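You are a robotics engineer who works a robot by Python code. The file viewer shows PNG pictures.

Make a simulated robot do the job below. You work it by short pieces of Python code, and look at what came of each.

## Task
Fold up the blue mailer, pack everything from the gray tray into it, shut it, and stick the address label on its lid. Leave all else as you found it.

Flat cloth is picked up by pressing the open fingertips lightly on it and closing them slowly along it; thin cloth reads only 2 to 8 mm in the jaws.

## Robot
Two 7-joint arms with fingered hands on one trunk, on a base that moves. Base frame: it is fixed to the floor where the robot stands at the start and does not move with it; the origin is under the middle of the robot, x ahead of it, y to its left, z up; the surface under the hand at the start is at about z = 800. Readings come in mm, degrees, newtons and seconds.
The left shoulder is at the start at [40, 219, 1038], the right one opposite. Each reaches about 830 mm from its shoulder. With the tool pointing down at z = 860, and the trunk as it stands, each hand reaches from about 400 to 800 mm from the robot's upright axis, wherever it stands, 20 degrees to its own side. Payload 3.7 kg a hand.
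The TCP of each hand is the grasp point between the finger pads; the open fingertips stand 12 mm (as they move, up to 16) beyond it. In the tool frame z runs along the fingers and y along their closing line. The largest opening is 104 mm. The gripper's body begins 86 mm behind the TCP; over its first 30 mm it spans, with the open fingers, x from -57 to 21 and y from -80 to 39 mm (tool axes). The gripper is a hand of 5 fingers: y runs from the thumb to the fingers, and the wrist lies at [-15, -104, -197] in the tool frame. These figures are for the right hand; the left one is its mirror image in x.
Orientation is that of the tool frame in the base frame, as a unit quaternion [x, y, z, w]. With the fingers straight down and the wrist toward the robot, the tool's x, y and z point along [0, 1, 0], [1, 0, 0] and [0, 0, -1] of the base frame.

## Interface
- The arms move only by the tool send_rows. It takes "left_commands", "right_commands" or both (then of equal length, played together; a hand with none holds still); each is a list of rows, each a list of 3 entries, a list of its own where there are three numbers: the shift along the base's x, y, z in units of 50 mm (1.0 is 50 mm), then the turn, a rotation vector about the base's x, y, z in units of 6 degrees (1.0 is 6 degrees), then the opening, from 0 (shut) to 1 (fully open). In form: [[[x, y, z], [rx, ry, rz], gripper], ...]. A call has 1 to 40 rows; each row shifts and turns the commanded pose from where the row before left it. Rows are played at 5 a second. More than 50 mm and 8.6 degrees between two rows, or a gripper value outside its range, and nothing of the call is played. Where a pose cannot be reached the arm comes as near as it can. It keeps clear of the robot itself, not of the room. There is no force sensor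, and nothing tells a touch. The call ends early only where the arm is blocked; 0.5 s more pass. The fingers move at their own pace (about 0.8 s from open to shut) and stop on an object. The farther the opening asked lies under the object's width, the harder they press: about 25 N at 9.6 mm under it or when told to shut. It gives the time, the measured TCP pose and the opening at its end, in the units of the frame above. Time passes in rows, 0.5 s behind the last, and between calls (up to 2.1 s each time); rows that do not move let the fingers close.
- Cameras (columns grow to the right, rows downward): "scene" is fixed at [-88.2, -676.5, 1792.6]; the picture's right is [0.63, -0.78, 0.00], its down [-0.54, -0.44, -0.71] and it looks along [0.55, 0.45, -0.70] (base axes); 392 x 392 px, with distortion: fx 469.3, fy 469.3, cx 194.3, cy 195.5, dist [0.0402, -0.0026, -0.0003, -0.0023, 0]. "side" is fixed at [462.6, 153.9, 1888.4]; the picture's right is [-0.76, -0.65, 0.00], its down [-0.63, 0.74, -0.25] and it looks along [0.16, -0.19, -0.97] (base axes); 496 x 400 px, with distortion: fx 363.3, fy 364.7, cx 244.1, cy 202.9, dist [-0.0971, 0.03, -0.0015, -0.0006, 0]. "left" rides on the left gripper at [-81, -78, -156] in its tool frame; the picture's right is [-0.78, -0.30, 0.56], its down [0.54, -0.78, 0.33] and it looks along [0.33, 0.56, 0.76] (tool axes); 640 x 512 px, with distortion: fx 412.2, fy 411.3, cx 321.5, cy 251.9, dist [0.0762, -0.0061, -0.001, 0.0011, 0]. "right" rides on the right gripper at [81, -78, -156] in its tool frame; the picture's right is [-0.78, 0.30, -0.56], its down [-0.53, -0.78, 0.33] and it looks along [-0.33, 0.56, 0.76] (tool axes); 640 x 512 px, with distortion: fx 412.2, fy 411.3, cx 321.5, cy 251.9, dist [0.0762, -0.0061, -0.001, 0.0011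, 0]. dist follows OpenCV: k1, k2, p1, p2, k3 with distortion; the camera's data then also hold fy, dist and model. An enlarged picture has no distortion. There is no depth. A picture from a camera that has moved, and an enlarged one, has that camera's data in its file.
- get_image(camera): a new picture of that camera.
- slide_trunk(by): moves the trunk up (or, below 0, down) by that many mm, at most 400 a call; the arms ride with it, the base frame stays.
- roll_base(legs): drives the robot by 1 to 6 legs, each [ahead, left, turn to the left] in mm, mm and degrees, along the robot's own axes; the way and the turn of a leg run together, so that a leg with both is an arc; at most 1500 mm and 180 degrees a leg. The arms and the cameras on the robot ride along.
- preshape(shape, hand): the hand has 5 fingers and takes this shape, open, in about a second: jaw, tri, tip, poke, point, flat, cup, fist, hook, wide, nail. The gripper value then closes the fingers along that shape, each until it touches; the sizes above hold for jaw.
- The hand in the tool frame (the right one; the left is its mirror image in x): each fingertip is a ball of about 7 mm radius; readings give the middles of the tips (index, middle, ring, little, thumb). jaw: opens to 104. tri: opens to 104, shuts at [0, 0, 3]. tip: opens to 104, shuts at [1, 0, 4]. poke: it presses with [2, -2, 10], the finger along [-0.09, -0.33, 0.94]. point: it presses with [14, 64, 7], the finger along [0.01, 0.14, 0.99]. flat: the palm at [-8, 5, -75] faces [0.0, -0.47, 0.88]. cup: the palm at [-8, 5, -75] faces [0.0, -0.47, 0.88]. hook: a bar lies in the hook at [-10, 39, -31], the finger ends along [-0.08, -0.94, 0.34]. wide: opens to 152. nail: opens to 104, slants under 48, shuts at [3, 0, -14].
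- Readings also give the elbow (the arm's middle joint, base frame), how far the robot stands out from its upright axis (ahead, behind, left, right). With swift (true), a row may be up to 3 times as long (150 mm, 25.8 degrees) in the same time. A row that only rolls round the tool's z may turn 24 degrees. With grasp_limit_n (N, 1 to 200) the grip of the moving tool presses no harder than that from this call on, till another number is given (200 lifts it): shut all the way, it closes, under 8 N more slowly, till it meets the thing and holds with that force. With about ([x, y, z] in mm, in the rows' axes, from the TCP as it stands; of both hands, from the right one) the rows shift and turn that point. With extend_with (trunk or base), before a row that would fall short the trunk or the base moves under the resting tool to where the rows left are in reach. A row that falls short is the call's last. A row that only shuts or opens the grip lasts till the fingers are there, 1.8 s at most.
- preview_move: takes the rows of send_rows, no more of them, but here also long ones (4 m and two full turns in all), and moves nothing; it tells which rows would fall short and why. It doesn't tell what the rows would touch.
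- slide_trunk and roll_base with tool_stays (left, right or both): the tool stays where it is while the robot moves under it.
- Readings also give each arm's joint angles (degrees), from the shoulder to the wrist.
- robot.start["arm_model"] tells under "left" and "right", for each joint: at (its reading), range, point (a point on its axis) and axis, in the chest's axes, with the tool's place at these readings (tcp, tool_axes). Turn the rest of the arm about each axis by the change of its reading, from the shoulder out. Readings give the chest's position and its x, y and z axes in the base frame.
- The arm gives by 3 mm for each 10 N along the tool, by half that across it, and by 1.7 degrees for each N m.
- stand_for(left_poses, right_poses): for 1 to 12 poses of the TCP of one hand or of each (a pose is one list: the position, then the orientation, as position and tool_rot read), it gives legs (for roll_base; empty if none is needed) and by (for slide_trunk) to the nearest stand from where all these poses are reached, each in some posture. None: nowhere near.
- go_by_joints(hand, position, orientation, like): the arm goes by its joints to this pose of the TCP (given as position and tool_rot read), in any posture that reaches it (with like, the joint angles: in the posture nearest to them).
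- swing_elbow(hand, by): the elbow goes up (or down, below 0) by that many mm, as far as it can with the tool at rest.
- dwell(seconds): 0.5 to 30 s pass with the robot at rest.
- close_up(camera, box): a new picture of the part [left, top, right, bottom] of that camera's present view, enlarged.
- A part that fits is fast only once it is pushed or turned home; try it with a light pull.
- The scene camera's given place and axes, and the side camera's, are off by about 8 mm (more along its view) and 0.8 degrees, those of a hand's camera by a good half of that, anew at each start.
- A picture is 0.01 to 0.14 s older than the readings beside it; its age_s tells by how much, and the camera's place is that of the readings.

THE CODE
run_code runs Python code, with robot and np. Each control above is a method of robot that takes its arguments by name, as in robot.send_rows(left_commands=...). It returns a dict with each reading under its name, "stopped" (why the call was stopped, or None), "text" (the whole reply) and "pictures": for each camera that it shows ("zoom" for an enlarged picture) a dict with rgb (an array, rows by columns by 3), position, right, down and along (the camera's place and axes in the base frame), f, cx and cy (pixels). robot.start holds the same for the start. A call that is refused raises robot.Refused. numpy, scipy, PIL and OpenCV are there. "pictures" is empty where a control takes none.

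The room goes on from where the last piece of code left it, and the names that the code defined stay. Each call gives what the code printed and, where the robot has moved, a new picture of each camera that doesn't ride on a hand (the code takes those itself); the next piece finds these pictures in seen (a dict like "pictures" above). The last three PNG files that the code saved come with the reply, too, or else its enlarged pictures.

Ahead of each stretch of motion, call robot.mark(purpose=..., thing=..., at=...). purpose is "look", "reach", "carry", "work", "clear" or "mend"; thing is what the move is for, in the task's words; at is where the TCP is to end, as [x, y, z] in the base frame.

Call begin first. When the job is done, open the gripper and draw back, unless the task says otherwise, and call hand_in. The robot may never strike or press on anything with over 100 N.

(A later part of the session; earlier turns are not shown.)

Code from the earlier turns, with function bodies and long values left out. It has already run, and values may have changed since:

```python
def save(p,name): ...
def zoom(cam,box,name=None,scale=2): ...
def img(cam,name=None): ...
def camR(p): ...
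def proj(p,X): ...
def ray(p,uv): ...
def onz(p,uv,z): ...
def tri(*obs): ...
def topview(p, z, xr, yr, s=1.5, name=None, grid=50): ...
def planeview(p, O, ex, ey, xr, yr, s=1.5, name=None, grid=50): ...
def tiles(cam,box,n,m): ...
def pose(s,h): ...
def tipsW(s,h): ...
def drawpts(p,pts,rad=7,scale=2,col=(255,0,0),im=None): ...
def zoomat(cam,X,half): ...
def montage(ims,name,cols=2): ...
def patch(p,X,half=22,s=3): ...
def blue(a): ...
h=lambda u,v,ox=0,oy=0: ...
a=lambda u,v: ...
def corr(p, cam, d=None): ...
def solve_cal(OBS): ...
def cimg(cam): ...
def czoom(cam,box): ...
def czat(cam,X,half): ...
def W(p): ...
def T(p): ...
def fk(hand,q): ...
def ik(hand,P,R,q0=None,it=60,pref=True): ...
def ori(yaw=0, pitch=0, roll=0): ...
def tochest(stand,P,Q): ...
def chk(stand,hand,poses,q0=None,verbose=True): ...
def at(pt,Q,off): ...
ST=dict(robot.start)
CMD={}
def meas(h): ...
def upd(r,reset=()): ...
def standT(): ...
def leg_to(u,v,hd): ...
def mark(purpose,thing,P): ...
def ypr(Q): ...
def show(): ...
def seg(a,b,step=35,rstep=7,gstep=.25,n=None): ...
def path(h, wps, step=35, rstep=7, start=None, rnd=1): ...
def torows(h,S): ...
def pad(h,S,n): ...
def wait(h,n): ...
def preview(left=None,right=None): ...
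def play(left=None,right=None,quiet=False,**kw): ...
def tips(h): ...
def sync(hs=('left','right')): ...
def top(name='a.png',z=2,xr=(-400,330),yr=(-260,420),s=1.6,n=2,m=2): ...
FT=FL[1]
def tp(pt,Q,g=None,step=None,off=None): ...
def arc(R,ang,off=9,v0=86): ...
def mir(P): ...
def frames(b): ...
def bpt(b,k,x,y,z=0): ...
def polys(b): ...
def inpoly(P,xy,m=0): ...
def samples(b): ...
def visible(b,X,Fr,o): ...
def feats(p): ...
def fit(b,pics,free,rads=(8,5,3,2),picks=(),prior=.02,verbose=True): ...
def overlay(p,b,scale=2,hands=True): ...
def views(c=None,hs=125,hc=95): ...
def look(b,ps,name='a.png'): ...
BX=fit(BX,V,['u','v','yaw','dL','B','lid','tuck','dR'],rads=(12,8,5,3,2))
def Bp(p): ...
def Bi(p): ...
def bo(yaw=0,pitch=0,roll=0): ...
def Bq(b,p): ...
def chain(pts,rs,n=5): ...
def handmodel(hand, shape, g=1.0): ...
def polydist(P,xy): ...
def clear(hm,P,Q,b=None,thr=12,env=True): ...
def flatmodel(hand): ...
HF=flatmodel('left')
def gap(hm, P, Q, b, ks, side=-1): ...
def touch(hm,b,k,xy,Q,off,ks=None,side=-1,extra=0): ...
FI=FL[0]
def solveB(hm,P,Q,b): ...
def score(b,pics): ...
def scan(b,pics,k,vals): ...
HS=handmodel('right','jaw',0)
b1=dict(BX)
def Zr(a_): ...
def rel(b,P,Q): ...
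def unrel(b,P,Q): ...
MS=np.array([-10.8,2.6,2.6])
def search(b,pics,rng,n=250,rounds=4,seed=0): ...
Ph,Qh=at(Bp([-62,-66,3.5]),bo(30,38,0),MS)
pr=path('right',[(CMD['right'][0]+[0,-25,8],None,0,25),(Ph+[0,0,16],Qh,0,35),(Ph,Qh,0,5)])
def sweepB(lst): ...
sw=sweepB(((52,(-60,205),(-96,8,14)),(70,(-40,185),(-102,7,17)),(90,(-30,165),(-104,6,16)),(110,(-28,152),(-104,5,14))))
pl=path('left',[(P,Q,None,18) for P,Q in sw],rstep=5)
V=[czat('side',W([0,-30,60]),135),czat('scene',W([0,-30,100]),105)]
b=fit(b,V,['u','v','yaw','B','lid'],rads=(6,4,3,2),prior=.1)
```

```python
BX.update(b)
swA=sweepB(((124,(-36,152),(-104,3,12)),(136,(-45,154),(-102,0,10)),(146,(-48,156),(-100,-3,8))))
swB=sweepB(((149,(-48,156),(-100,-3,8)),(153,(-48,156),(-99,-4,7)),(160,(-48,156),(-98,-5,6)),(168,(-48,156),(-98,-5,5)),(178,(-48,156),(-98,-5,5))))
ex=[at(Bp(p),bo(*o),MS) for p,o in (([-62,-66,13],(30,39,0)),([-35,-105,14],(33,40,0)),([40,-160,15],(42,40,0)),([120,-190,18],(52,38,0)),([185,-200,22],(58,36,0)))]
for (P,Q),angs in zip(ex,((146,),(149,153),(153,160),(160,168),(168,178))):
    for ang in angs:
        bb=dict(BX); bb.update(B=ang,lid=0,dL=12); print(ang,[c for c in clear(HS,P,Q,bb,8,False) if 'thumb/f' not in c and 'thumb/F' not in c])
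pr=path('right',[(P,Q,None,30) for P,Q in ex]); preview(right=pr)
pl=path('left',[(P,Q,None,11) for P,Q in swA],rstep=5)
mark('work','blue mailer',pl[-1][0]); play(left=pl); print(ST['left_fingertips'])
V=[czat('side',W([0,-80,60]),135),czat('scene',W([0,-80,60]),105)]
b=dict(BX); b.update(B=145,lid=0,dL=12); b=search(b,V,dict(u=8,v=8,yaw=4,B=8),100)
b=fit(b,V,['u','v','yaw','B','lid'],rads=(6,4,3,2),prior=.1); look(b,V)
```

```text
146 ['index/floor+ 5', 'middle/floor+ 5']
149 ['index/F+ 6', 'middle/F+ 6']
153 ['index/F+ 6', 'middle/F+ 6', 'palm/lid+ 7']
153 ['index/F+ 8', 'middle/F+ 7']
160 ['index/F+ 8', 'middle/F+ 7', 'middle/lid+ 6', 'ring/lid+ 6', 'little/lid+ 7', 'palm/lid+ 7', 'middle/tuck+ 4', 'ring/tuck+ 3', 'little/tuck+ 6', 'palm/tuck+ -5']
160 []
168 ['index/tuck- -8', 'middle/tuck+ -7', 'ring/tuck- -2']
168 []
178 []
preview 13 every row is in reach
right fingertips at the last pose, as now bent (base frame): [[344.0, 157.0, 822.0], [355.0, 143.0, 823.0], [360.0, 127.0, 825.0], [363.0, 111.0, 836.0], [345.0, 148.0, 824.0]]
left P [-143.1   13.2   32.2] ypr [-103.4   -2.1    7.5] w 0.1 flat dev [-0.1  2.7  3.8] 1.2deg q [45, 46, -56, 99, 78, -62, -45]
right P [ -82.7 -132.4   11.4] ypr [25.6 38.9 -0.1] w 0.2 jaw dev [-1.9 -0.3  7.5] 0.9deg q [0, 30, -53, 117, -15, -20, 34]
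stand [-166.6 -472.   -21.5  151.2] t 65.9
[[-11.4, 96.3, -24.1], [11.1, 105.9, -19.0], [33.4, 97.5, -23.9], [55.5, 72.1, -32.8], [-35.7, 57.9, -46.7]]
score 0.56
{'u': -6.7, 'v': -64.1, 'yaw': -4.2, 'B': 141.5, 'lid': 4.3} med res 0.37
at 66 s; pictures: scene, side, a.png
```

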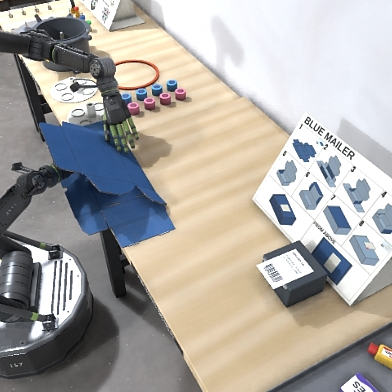

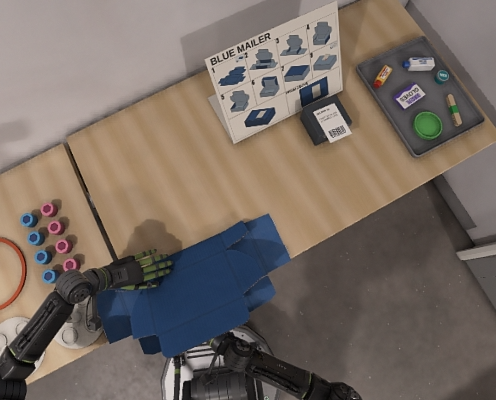

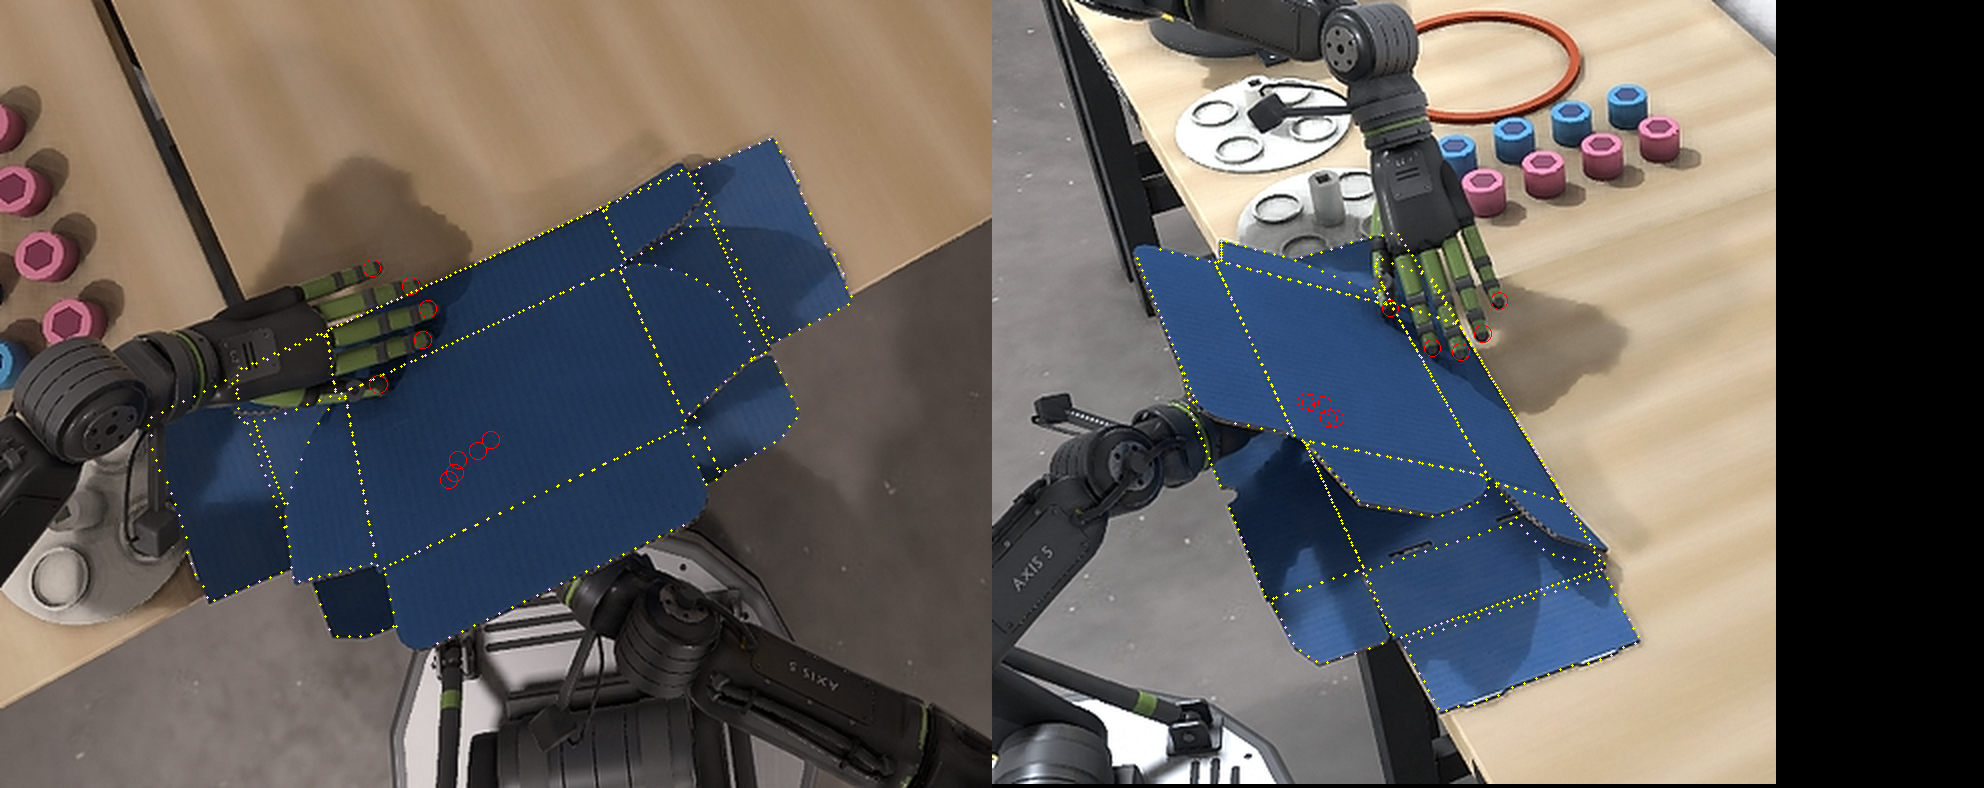

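```python
BX.update(b); print(clear(HF,*meas('left'),b,6,False)); print([c for c in clear(HS,*meas('right'),b,25,False) if 'lid' in c or 'tuck' in c or '/d' in c])
n=frames(BX)['B'][0][:,2]; print(n)
pl=path('left',[(CMD['left'][0]+n*6,None,None,3)])
mark('work','blue mailer',pl[-1][0]); play(left=pl); print(ST['left_fingertips'])
V=[czat('side',W([0,-80,60]),135),czat('scene',W([0,-80,60]),105)]
b=dict(BX); b=fit(b,V,['u','v','yaw','B','lid'],rads=(12,8,6,4,3,2),prior=.1); look(b,V)
```

```text
['index/B- 2', 'index/lid- 4', 'thumb/lid- 4']
['middle/lid+ 20', 'ring/lid+ 21', 'palm/lid+ 20']
[-0.04506166 -0.62026639 -0.78309581]
left P [-142.2    8.8   28.9] ypr [-102.9   -1.8    7.4] w 95.8 flat dev [1.1 2.1 5.2] 1.8deg q [44, 46, -56, 100, 78, -61, -45]
right P [ -82.6 -132.5   11.4] ypr [25.6 38.9 -0.1] w 0.2 jaw dev [-1.9 -0.3  7.5] 0.9deg q [0, 30, -53, 117, -15, -20, 34]
stand [-166.6 -472.   -21.5  150.5] t 66.8
[[-10.8, 95.5, -24.4], [11.1, 105.9, -19.0], [33.4, 97.5, -23.9], [55.5, 72.1, -32.8], [-36.4, 57.8, -47.0]]
{'u': -5.7, 'v': -64.3, 'yaw': -4.2, 'B': 137.5, 'lid': 13.8} med res 0.38
at 67 s; pictures: scene, side, a.png
```

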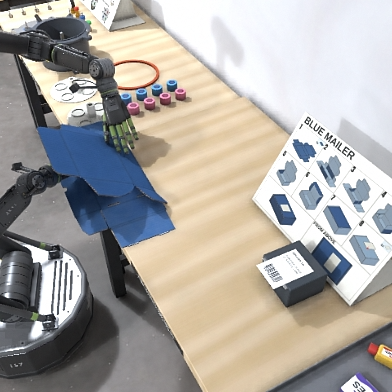

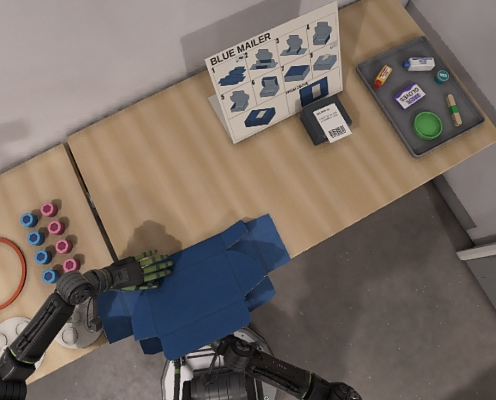

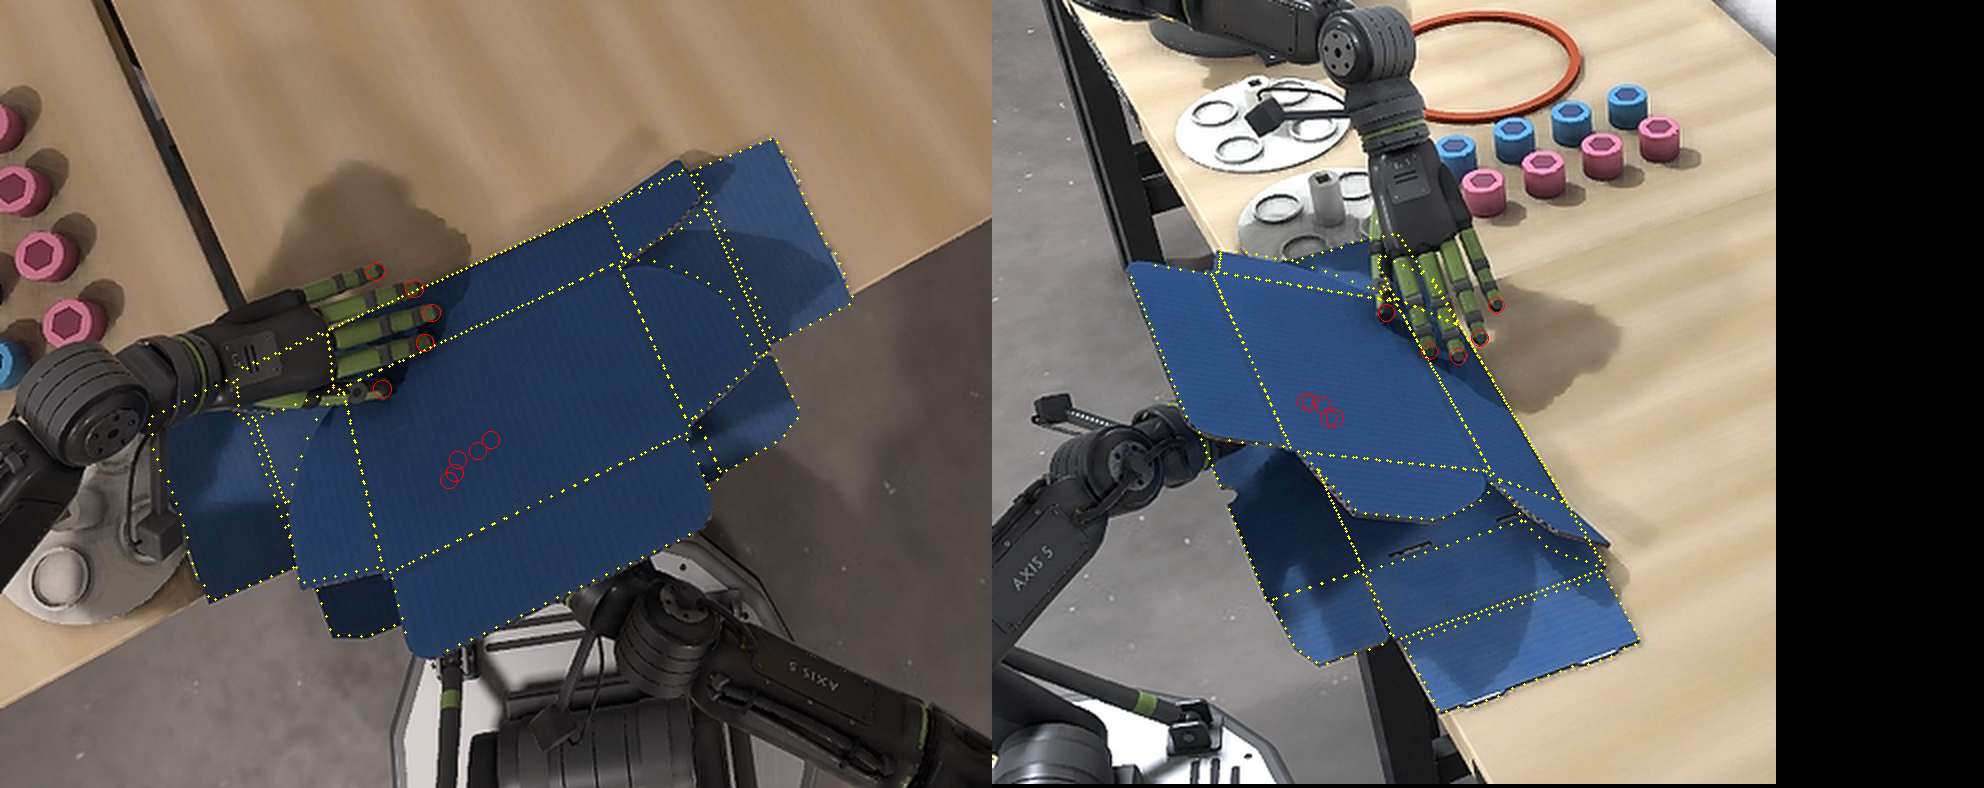

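```python
BX.update(b)
r=upd(robot.dwell(seconds=8))
sw=sweepB(((120,(-36,152),(-104,3,12)),(95,(-40,160),(-104,6,14)),(72,(-55,175),(-102,7,14)),(55,(-75,190),(-100,8,12))))
pl=path('left',[(P,Q,None,25) for P,Q in sw],rstep=5)
mark('clear','blue mailer',pl[-1][0]); play(left=pl); print(ST['left_fingertips'])
V=[czat('side',W([0,10,60]),135),czat('scene',W([0,10,100]),105)]
b=dict(BX); b.update(B=60,lid=0,dL=12); b=scan(b,V,'B',np.arange(40,110,2.)); b=search(b,V,dict(B=6,lid=8),60)
b=fit(b,V,['u','v','yaw','B','lid','dL'],rads=(6,4,3,2),prior=.1); look(b,V); print(clear(HF,*meas('left'),b,25,False))
```

```text
left P [-154.5  156.8   31.4] ypr [-104.5    7.8   11.8] w 95.8 flat dev [-1.8  1.5 -0.1] 0.3deg q [52, 34, -47, 57, 97, -67, -86]
right P [ -82.6 -132.6   11.4] ypr [25.6 38.9 -0.1] w 0.2 jaw dev [-1.8 -0.4  7.5] 0.9deg q [0, 30, -53, 117, -15, -20, 34]
stand [-166.6 -472.   -21.5  150.5] t 77.9
[[-12.0, 96.2, -23.2], [11.1, 105.9, -19.0], [33.4, 97.5, -23.9], [53.9, 73.3, -32.8], [-39.5, 56.5, -46.8]]
score 0.55
{'u': -5.5, 'v': -63.1, 'yaw': -4.1, 'B': 79.8, 'lid': -0.6, 'dL': 13.0} med res 0.42
[]
at 78 s; pictures: scene, side, a.png
```

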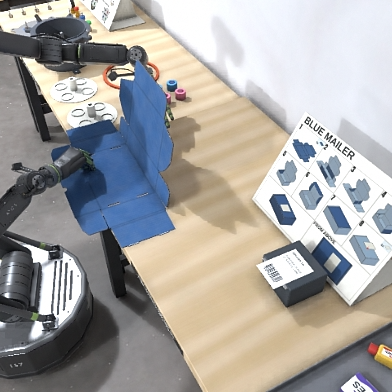

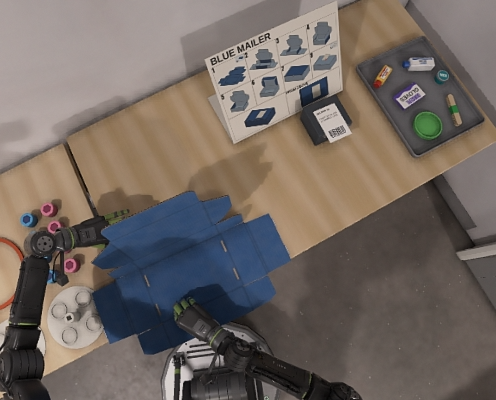

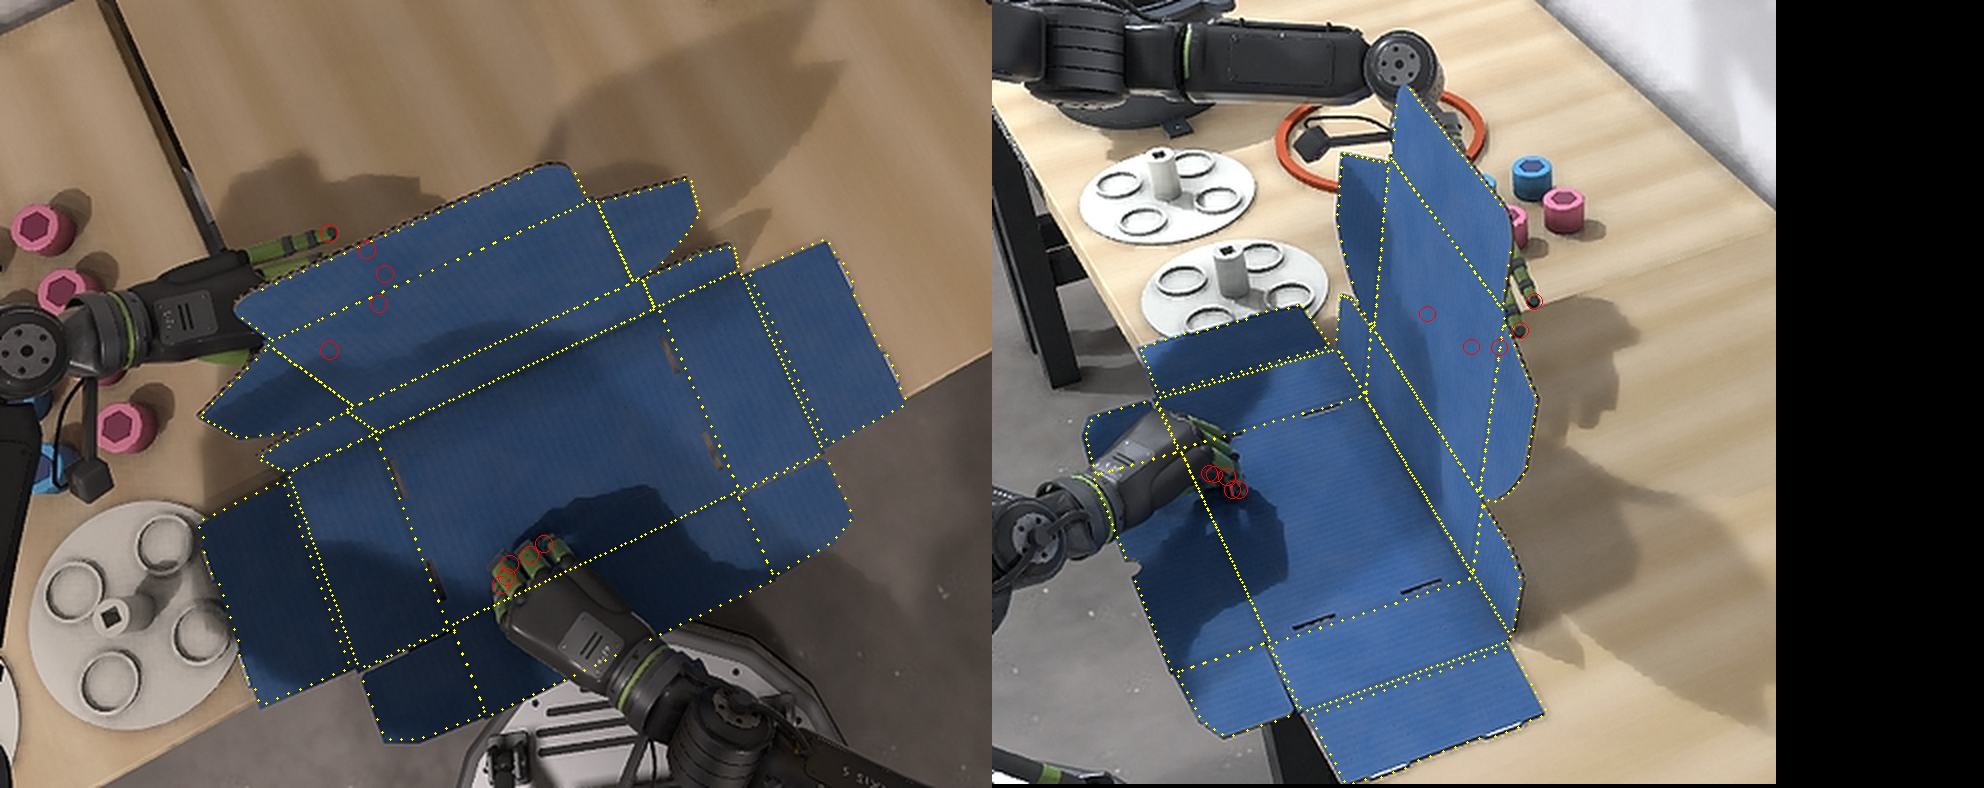

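```python
BX.update(b); BX.update(lid=-1)
def hh(hm1,p1,hm2,p2):
    X=p1[0]+p1[1].apply(hm1[0][:,:3]);Y=p2[0]+p2[1].apply(hm2[0][:,:3])
    d=np.linalg.norm(X[:,None]-Y[None],axis=2)-hm1[0][:,3:4]-hm2[0][:,3]; i,j=np.unravel_index(d.argmin(),d.shape); return '%s-%s %.0f'%(hm1[1][i],hm2[1][j],d[i,j])
sw=[at(Bp([-178,128,42]),bo(-97,0,4),FI)]
print(clear(HF,*sw[0],BX,12))
for e,Bv,a_,off,o in ((0,80,58,FI,(-97,0,4)),(25,85,60,FI,(-97,0,3)),(50,86,62,FI,(-95,-2,2)),(75,84,66,FI,(-90,-4,0)),(95,80,50,FT,(-80,-5,0)),(115,77,50,FT,(-64,-5,0)),(130,75,50,FT,(-52,-5,0)),(141,74,50,FT,(-45,-5,0))):
    b=dict(BX); b.update(eBL=e,B=Bv); Q=bo(*o)
    P=touch(HF,b,'eBL',(-129-a_,86+24),Q,off); sw.append((P,Q))
    print(e,Bi(P+Q.apply(FT)).round(0),clear(HF,P,Q,b,10),hh(HF,(P,Q),HS,meas('right')))
pl=path('left',[(P,Q,None,22) for P,Q in sw],rstep=7); 
for P,Q,g in pl[:6]: print(clear(HF,P,Q,BX,10))
preview(left=pl);
```

```text
['thumb/eBL- 5']
0 [-175.  121.   18.] ['index/eBL- 0'] index-middle 181
25 [-175.   92.   21.] ['index/eBL- 0'] index-middle 158
50 [-164.   68.   21.] ['index/eBL- -0', 'middle/eBL- 6'] index-middle 132
75 [-148.   51.   24.] ['index/eBL- 2', 'middle/eBL- -0'] index-middle 106
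95 [-133.   40.   34.] ['index/eBL- 7', 'middle/eBL- -0'] thumb-index 83
115 [-115.   44.   36.] ['index/eBL- 9', 'middle/eBL- 0', 'ring/eBL- 9'] thumb-index 53
130 [-103.   50.   36.] ['middle/eBL- -0', 'ring/eBL- 9'] thumb-middle 34
141 [-95.  56.  35.] ['middle/eBL- -0', 'ring/eBL- 8'] thumb-middle 27
[]
[]
[]
[]
['thumb/eBL- 6']
['thumb/eBL- 1']
preview 22 every row is in reach
left fingertips at the last pose, as now bent (base frame): [[678.0, 285.0, 842.0], [703.0, 283.0, 836.0], [721.0, 298.0, 842.0], [733.0, 328.0, 853.0], [639.0, 310.0, 869.0]]
at 78 s; pictures: scene, side
```

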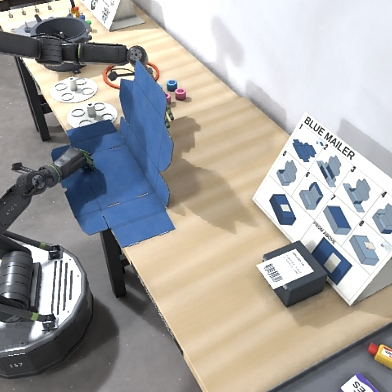

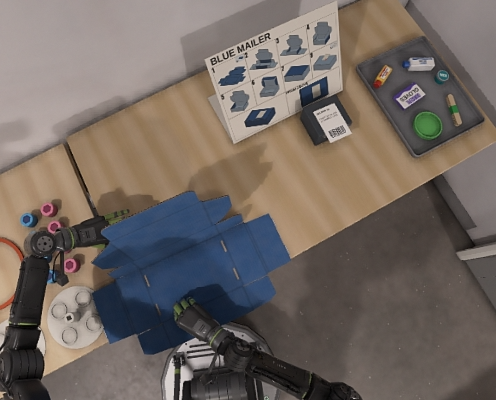

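```python
sw[0]=at(Bp([-190,126,36]),bo(-97,0,4),FI)
pl=path('left',[(P+[0,0,2],Q,None,22) for P,Q in sw],rstep=7)
mark('work','blue mailer',pl[-1][0]); play(left=pl); print(ST['left_fingertips'])
V=[czat('side',W(Bp([-80,40,60])),75),czat('scene',W(Bp([-80,40,70])),60),cimg('left')]
b=dict(BX); b.update(eBL=135,B=75); b=search(b,V[:2],dict(B=14,eBL=20,yaw=2,u=4,v=4),150)
b=fit(b,V,['u','v','yaw','B','lid','eBL'],rads=(6,4,3,2),prior=.1); look(b,V)
```

```text
left P [-168.6  -79.2   27.8] ypr [-49.   -4.8  -0.2] w 0.0 flat dev [ 1.7 -0.   0.2] 0.3deg q [27, 49, -53, 129, 33, -73, 37]
right P [ -82.6 -132.6   11.3] ypr [25.6 38.9 -0.1] w 0.2 jaw dev [-1.8 -0.4  7.4] 0.9deg q [1, 30, -53, 117, -15, -20, 34]
stand [-166.6 -472.   -21.5  151.1] t 83.2
[[-11.3, 93.6, -21.1], [11.1, 105.9, -19.0], [33.4, 97.5, -23.9], [55.0, 74.3, -33.5], [-39.9, 55.9, -47.0]]
score 0.30
{'u': -6.5, 'v': -64.5, 'yaw': -4.0, 'B': 65.5, 'lid': 1.5, 'eBL': 142.2} med res 0.38
at 83 s; pictures: scene, side, a.png
```

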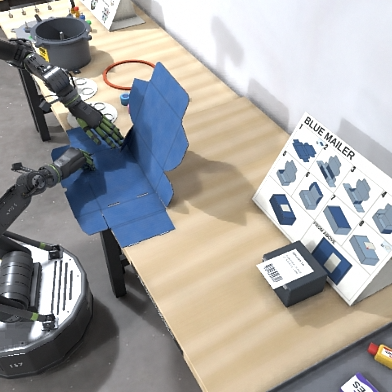

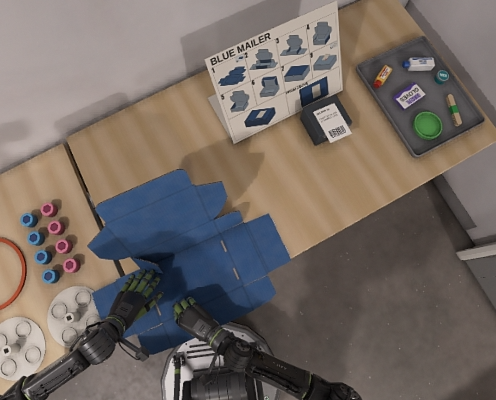

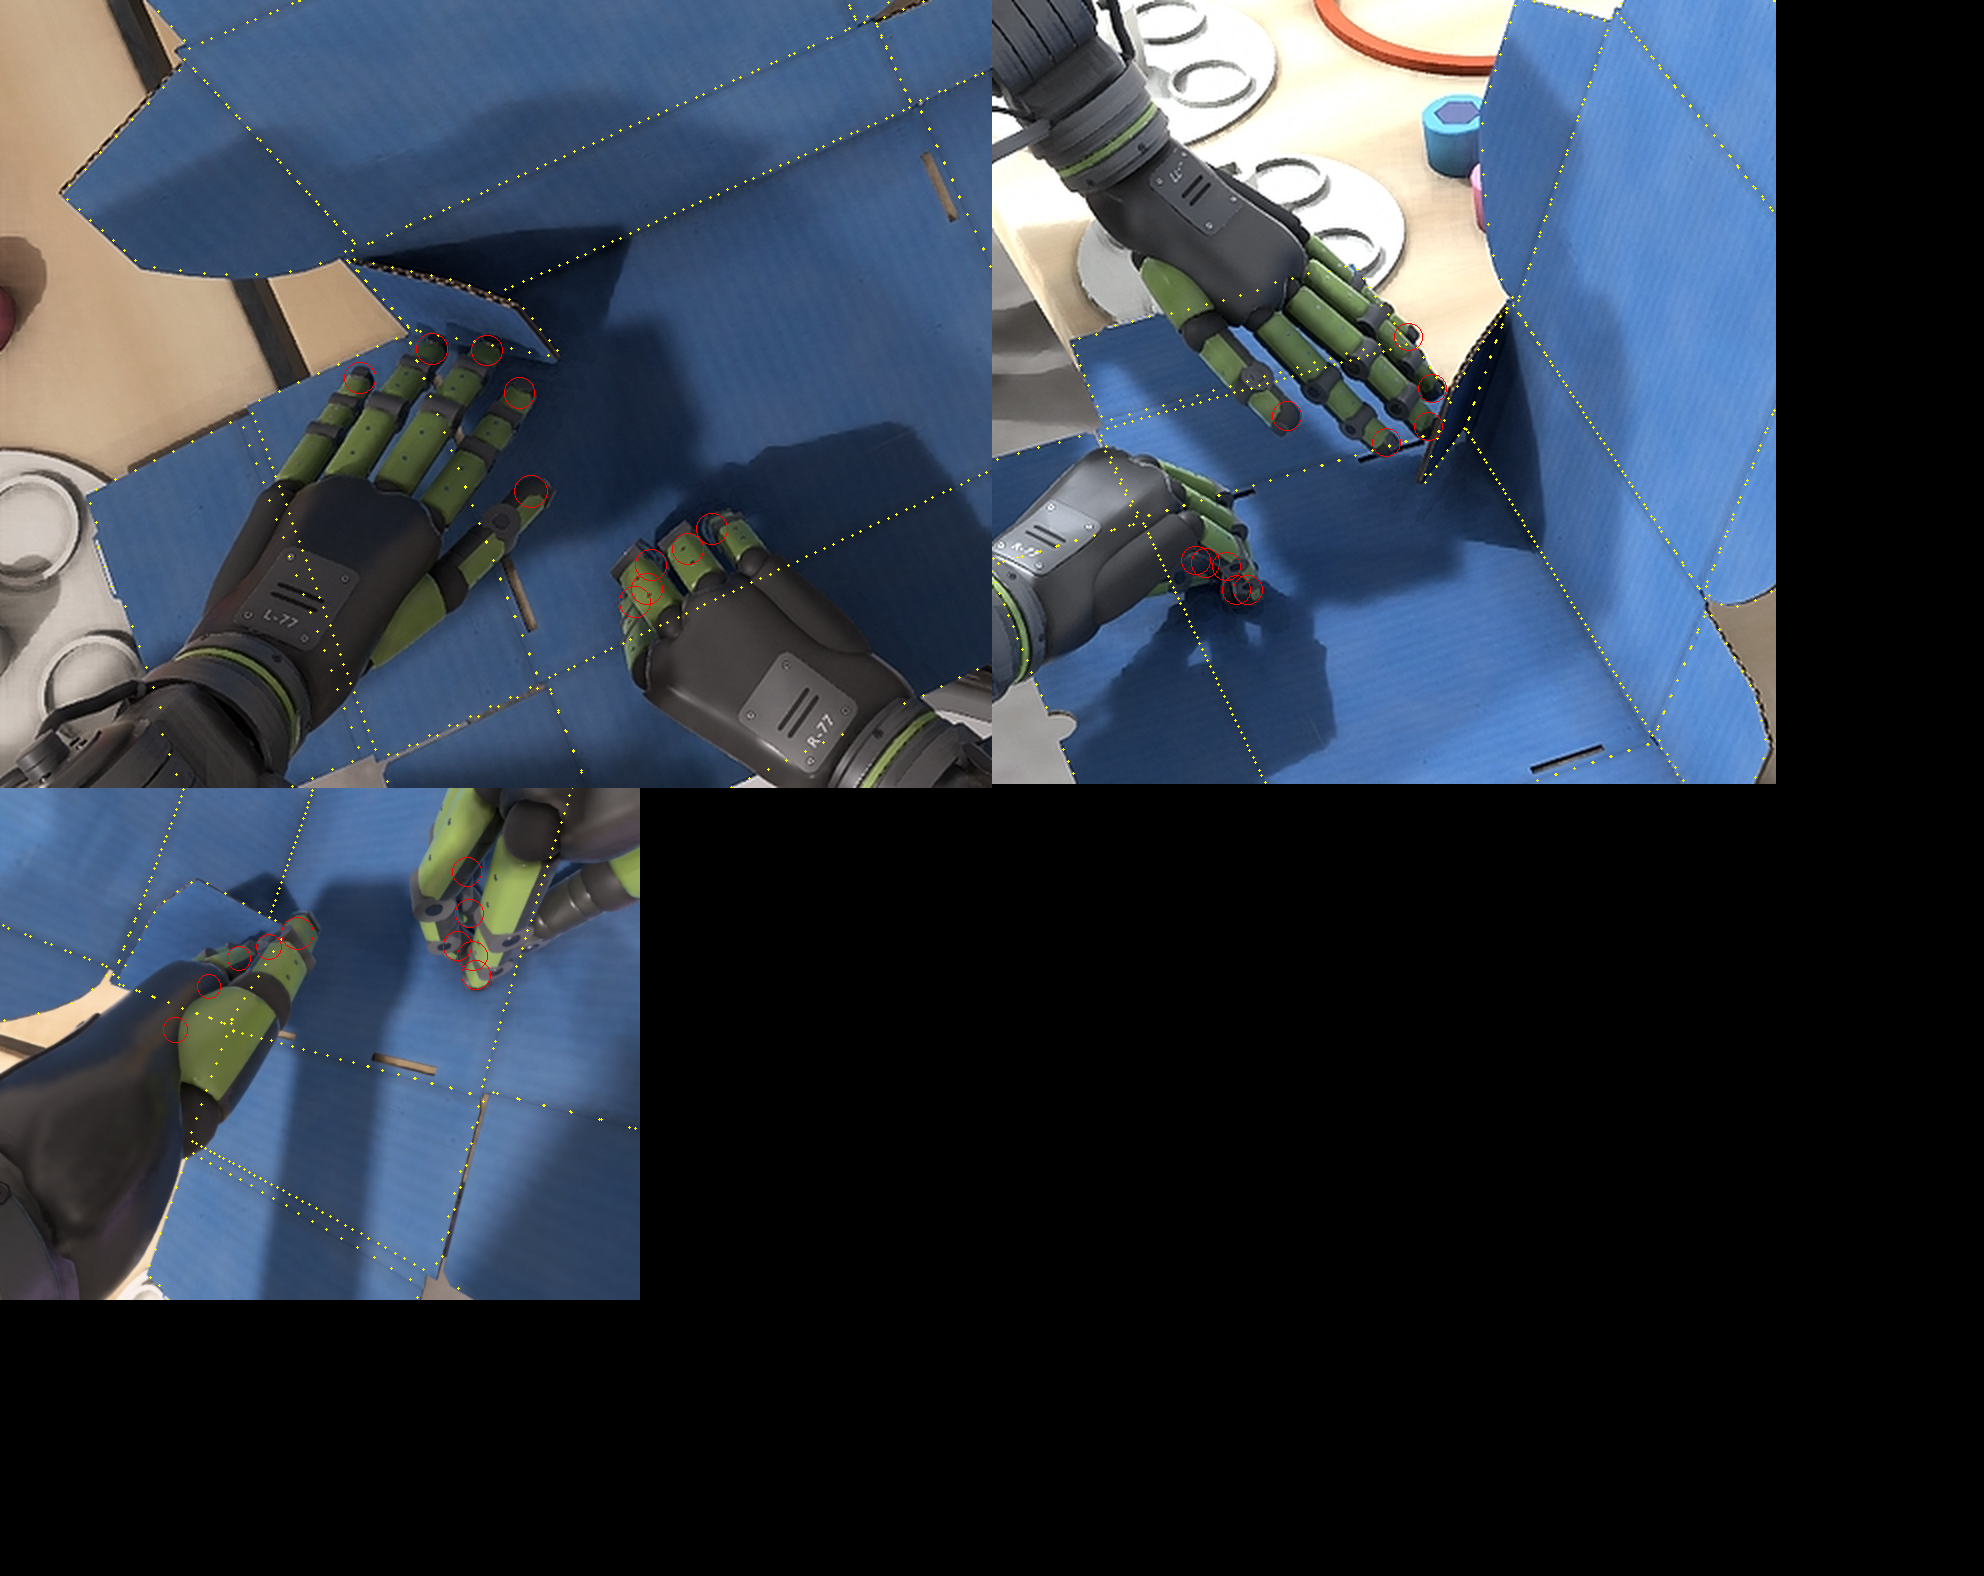

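```python
BX.update(b)
pl=path('left',[tp(Bp([-135,25,40]),bo(-55,-5,0),None,20),tp(Bp([-200,-20,55]),bo(-68,-3,0),None,28)])
rr=preview(left=pl)
mark('clear','blue mailer',pl[-1][0]); play(left=pl)
V=[czat('side',W(Bp([-50,60,60])),105),czat('scene',W(Bp([-50,60,100])),85),cimg('left')]
b=dict(BX); b.update(eBL=85,B=78,lid=-1); b=scan(b,V[:2],'B',np.arange(50,95,2.)); b=scan(b,V,'eBL',np.arange(40,130,3.))
b=fit(b,V,['u','v','yaw','B','lid','eBL'],rads=(6,4,3,2),prior=.1); look(b,V)
```

```text
preview 6 every row is in reach
left fingertips at the last pose, as now bent (base frame): [[656.0, 427.0, 859.0], [677.0, 413.0, 857.0], [700.0, 419.0, 862.0], [723.0, 441.0, 872.0], [629.0, 464.0, 887.0]]
left P [-305.  -113.8   42.4] ypr [-72.1  -2.8  -0.1] w 0.0 flat dev [0.7 0.5 0.3] 0.3deg q [17, 88, -52, 135, 62, -33, 1]
right P [ -82.7 -132.6   11.3] ypr [25.6 38.8 -0.2] w 0.2 jaw dev [-1.9 -0.5  7.4] 0.9deg q [1, 30, -53, 117, -15, -20, 34]
stand [-166.5 -472.1  -21.5  150.7] t 85.7
{'u': -5.4, 'v': -63.8, 'yaw': -3.9, 'B': 66.5, 'lid': -0.3, 'eBL': 70.9} med res 0.47
at 86 s; pictures: scene, side, a.png
```

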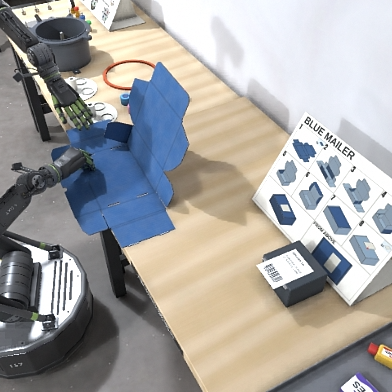

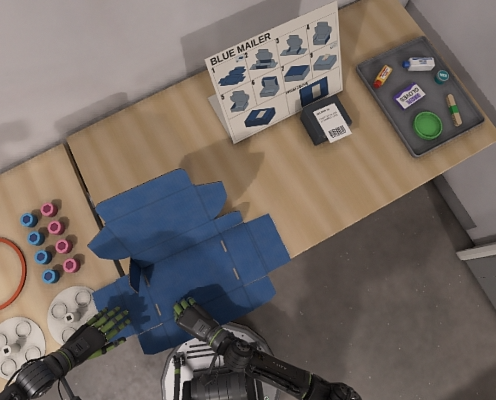

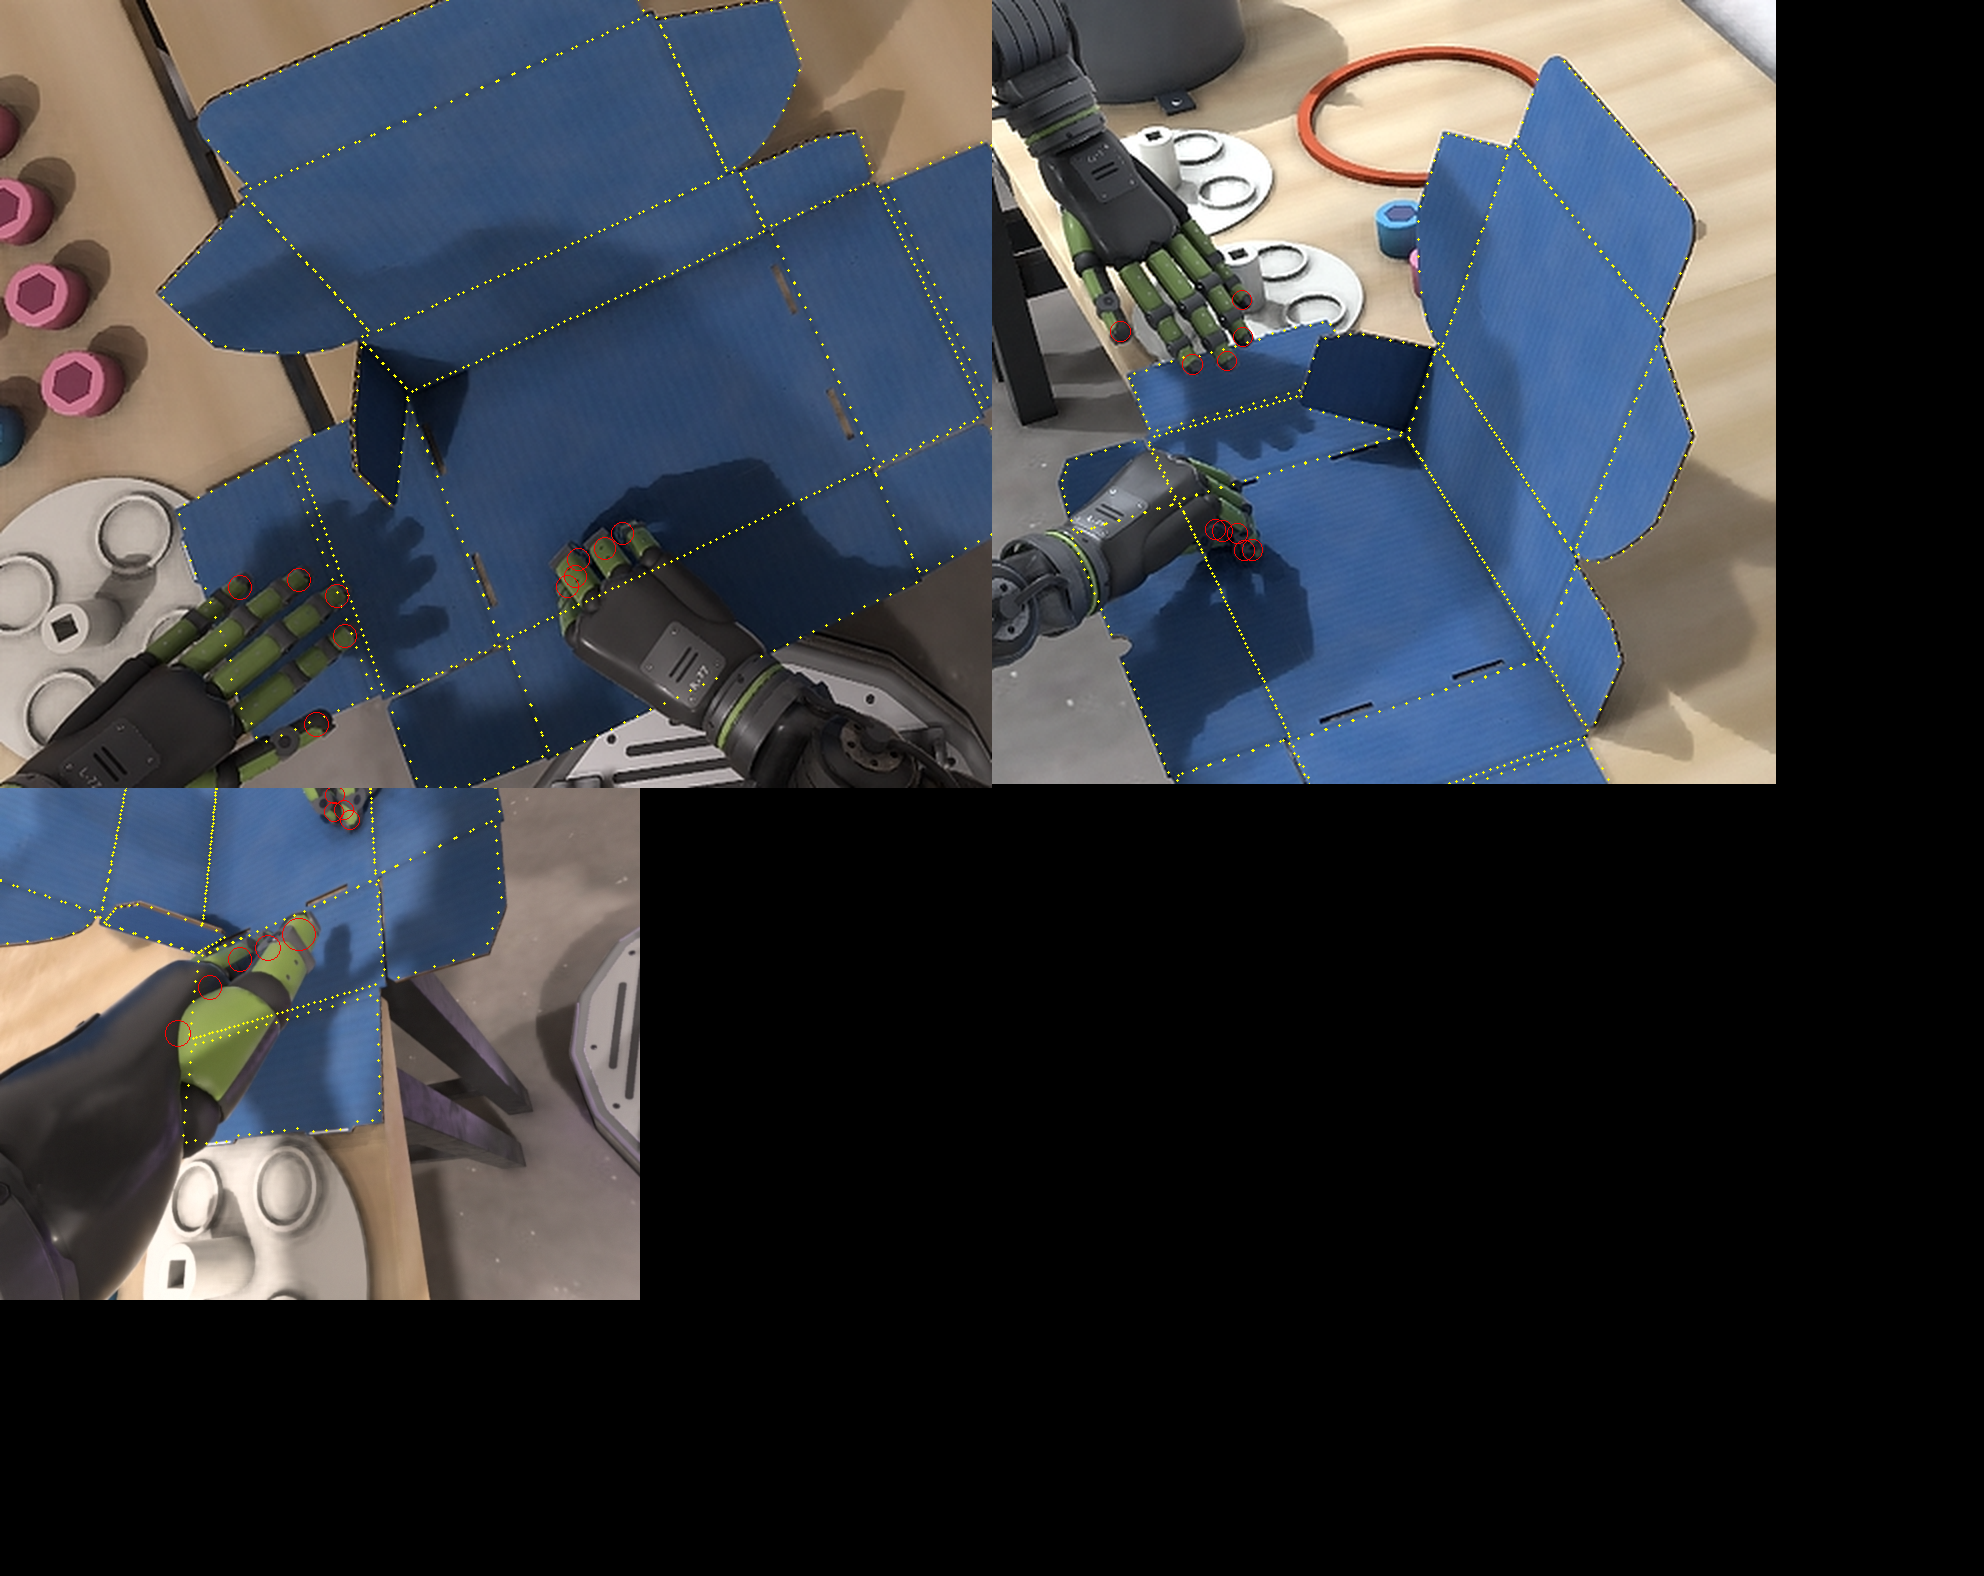

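```python
BX.update(b)
def sweepF(lst,uu=-38):
    sw=[]
    for ang,r_,o in lst:
        b=dict(BX); b.update(F=ang); Q=bo(*o)
        P=touch(HF,b,'F',(uu,-86-r_),Q,FT,['F','eFL']); sw.append((P,Q,b))
    return sw
swF=sweepF(((0,52,(-35,14,-6)),(20,52,(-35,12,-4)),(45,52,(-35,8,0)),(70,54,(-35,4,0)),(95,56,(-35,0,0)),(118,58,(-35,-4,0)),(132,58,(-35,-6,0)),(139,58,(-35,-6,0))))
HO=handmodel('right','jaw',.95); hold=(Bp([12,22,7]),bo(82,-1))
for P,Q,b in swF: print(b['F'],Bi(P+Q.apply(FT)).round(0),clear(HF,P,Q,b,6),hh(HF,(P,Q),HO,hold),[c for c in clear(HO,hold[0]+[0,0,6],hold[1],b,10,False) if 'floor' not in c])
Lp=[('now',meas('left'))]+[(str(b['F']),(P,Q)) for P,Q,b in swF[::2]]+[('earF0',at(Bp([-190,-100,35]),bo(-45,0),FT)),('earF1',at(Bp([-85,-30,35]),bo(-100,0),FT)),('wing0',at(Bp([-200,-70,-15]),bo(-30,10),FT)),('lock',(Bp([-129,0,30]),bo(-90,0)))]
Rp=[('now',meas('right')),('hold',hold),('earB0',at(Bp([190,126,30]),bo(97,0),FT*[-1,1,1])),('earF0',at(Bp([190,-100,35]),bo(45,0),FT*[-1,1,1])),('lock',(Bp([129,0,30]),bo(90,0)))]
for stand in [(-40,-610,-4,150),(-20,-640,-4,170)]:
    print(stand); chk(stand,'left',Lp,q0=ST['left_joint angles']); chk(stand,'right',Rp,q0=ST['right_joint angles'])
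```

```text
0 [ -38. -138.  -19.] ['index/F- 3', 'middle/F- 1', 'ring/F- 0', 'little/F- 2'] ring-index 145 []
20 [ -38. -139.    7.] ['index/F- 5', 'middle/F- 3', 'ring/F- 0', 'little/F- 1'] ring-index 142 []
45 [ -38. -133.   28.] ['ring/F- -0', 'little/F- 3'] ring-index 133 []
70 [ -38. -118.   47.] ['ring/F- -0', 'little/F- 6'] ring-index 118 []
95 [-38. -94.  58.] ['middle/F- 5', 'ring/F- -0'] middle-palm 93 []
118 [-38. -68.  57.] ['middle/F- 2', 'ring/F- 0'] middle-palm 69 []
132 [-38. -53.  50.] ['middle/F- 0', 'ring/F- 0'] middle-index 55 []
139 [-38. -48.  46.] ['middle/F- 0', 'ring/F- 1'] middle-index 50 []
(-40, -610, -4, 150)
left now err 0.0 margin 49 [ 42.  57. -47.  87.  93. -66. -54.] elbow [ 172.  478. -128.] wrist [ 453.  393. -144.]
left 0 err 0.0 margin 23 [ -7.  41. -42. 121.   9. -37.  26.] elbow [  21.  416. -249.] wrist [ 213.  197. -286.]
left 45 err 0.0 margin 12 [  1.  41. -44. 132.  11. -59.  26.] elbow [  57.  418. -247.] wrist [ 222.  178. -213.]
left 95 err 0.0 margin 13 [ 25.  42. -53. 131.  28. -74.  32.] elbow [ 153.  422. -216.] wrist [ 280.  165. -151.]
left 132 err 0.0 margin 23 [ 44.  42. -65. 121.  40. -73.  35.] elbow [ 216.  419. -171.] wrist [ 337.  154. -138.]
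left earF0 err 0.0 margin 23 [ 32.  77. -63. 121.  64. -34.   0.] elbow [ 92. 525. -69.] wrist [ 298.  345. -174.]
left earF1 err 0.0 margin 37 [ 59.  34. -64.  59. 102. -78. -85.] elbow [ 277.  382. -133.] wrist [ 554.  296. -174.]
left wing0 err 0.0 margin 30 [  3.  64. -42. 114.  26. -25.  29.] elbow [  60.  498. -152.] wrist [ 269.  326. -264.]
left lock err 0.0 margin 44 [ 60.  29. -64.  61.  97. -71. -70.] elbow [ 292.  356. -134.] wrist [ 559.  237. -161.]
right now err 0.0 margin 33 [ 10.  10. -49.  98. -29. -30.  45.] elbow [ 108. -259. -307.] wrist [ 300.  -38. -289.]
right hold err 0.0 margin 35 [ 64.  12. -73.  50.  93. -59. -57.] elbow [ 323. -265. -132.] wrist [ 568. -111. -182.]
right earB0 err 98.0 margin 0 [  75.   15.  -65.    2.  102.  -89. -115.] elbow [ 341. -283.  -73.] wrist [ 611. -367. -152.]
right earF0 err 1239.7 margin 0 [ 109.  -23.  -99.    2.   67.  -69. -172.] elbow [308. -76.  91.] wrist [566.  30. 181.]
right lock err 1147.5 margin 0 [ 140.  -23.  -97.    2.   69. -101. -172.] elbow [222. -76. 217.] wrist [397.  30. 428.]
(-20, -640, -4, 170)
left now err 0.0 margin 47 [ 45.  52. -47.  74.  94. -68. -62.] elbow [ 193.  461. -137.] wrist [ 481.  415. -164.]
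left 0 err 0.0 margin 30 [ -5.  40. -39. 114.  19. -32.  17.] elbow [  31.  416. -250.] wrist [ 241.  219. -306.]
left 45 err 0.0 margin 19 [  1.  42. -39. 125.  18. -53.  20.] elbow [  57.  420. -245.] wrist [ 251.  200. -233.]
left 95 err 0.0 margin 20 [ 21.  42. -46. 124.  31. -69.  24.] elbow [ 140.  422. -222.] wrist [ 308.  187. -171.]
left 132 err 0.0 margin 30 [ 38.  41. -57. 114.  41. -70.  25.] elbow [ 200.  417. -189.] wrist [ 365.  176. -158.]
left earF0 err 0.0 margin 33 [ 26.  73. -54. 111.  73. -35. -13.] elbow [ 96. 518. -93.] wrist [ 326.  367. -194.]
left earF1 err 0.0 margin 33 [ 61.  27. -61.  40. 100. -82. -97.] elbow [ 298.  347. -132.] wrist [ 583.  318. -194.]
left wing0 err 0.0 margin 40 [  6.  61. -43. 104.  39. -22.  14.] elbow [  72.  490. -163.] wrist [ 298.  348. -284.]
left lock err 0.0 margin 41 [ 61.  23. -61.  44.  96. -74. -81.] elbow [ 306.  326. -134.] wrist [ 588.  259. -181.]
right now err 0.0 margin 29 [ 15.   6. -50.  87. -34. -26.  51.] elbow [ 134. -236. -302.] wrist [ 328.  -16. -309.]
right hold err 0.0 margin 18 [ 70.  -3. -91.  20. -60.  56. 105.] elbow [ 335. -183. -106.] wrist [ 596.  -89. -202.]
right earB0 err 135.9 margin 18 [ 72.  21. -84.  20. -54.  78.  73.] elbow [ 327. -315.  -91.] wrist [ 607. -342. -174.]
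right earF0 err 0.0 margin 28 [  -1.   22.    4.  115. -134.   84.  144.] elbow [  52. -337. -294.] wrist [ 327. -316. -194.]
right lock err 0.0 margin 40 [ 61.  17. -59.  45. -88.  73. 104.] elbow [ 312. -297. -140.] wrist [ 589. -208. -181.]
at 86 s; pictures: none, as the robot has not moved
```

```python
mark('reach','blue mailer',swF[0][0])
r=upd(robot.roll_base(legs=[leg_to(-55,-590,-5)],tool_stays='both')); sync(); show()
V=[czat('side',W(Bp([-20,40,60])),120),czat('scene',W(Bp([-20,40,100])),95)]
b=fit(BX,V,['u','v','yaw','B','lid','eBL'],rads=(12,8,6,4,3,2),prior=.1); look(b,V)
```

```text
left sync [1.8 2.8 0.5]
right sync [-0.8 -0.1  5.8]
left P [-304.9 -110.4   42.5] ypr [-71.9  -2.9  -0.3] w 0.0 flat dev [-1.   1.1 -0.1] 0.4deg q [40, 60, -49, 94, 92, -63, -48]
right P [ -82.6 -131.8   11.3] ypr [25.5 38.9  0.2] w 0.2 jaw dev [-1.   0.4  1.6] 0.9deg q [4, 11, -45, 103, -25, -28, 37]
stand [ -54.8 -586.4   -4.8  149.8] t 89.7
{'u': -5.1, 'v': -63.3, 'yaw': -4.0, 'B': 67.7, 'lid': -1.5, 'eBL': 70.7} med res 0.38
at 90 s; pictures: scene, side, a.png
```

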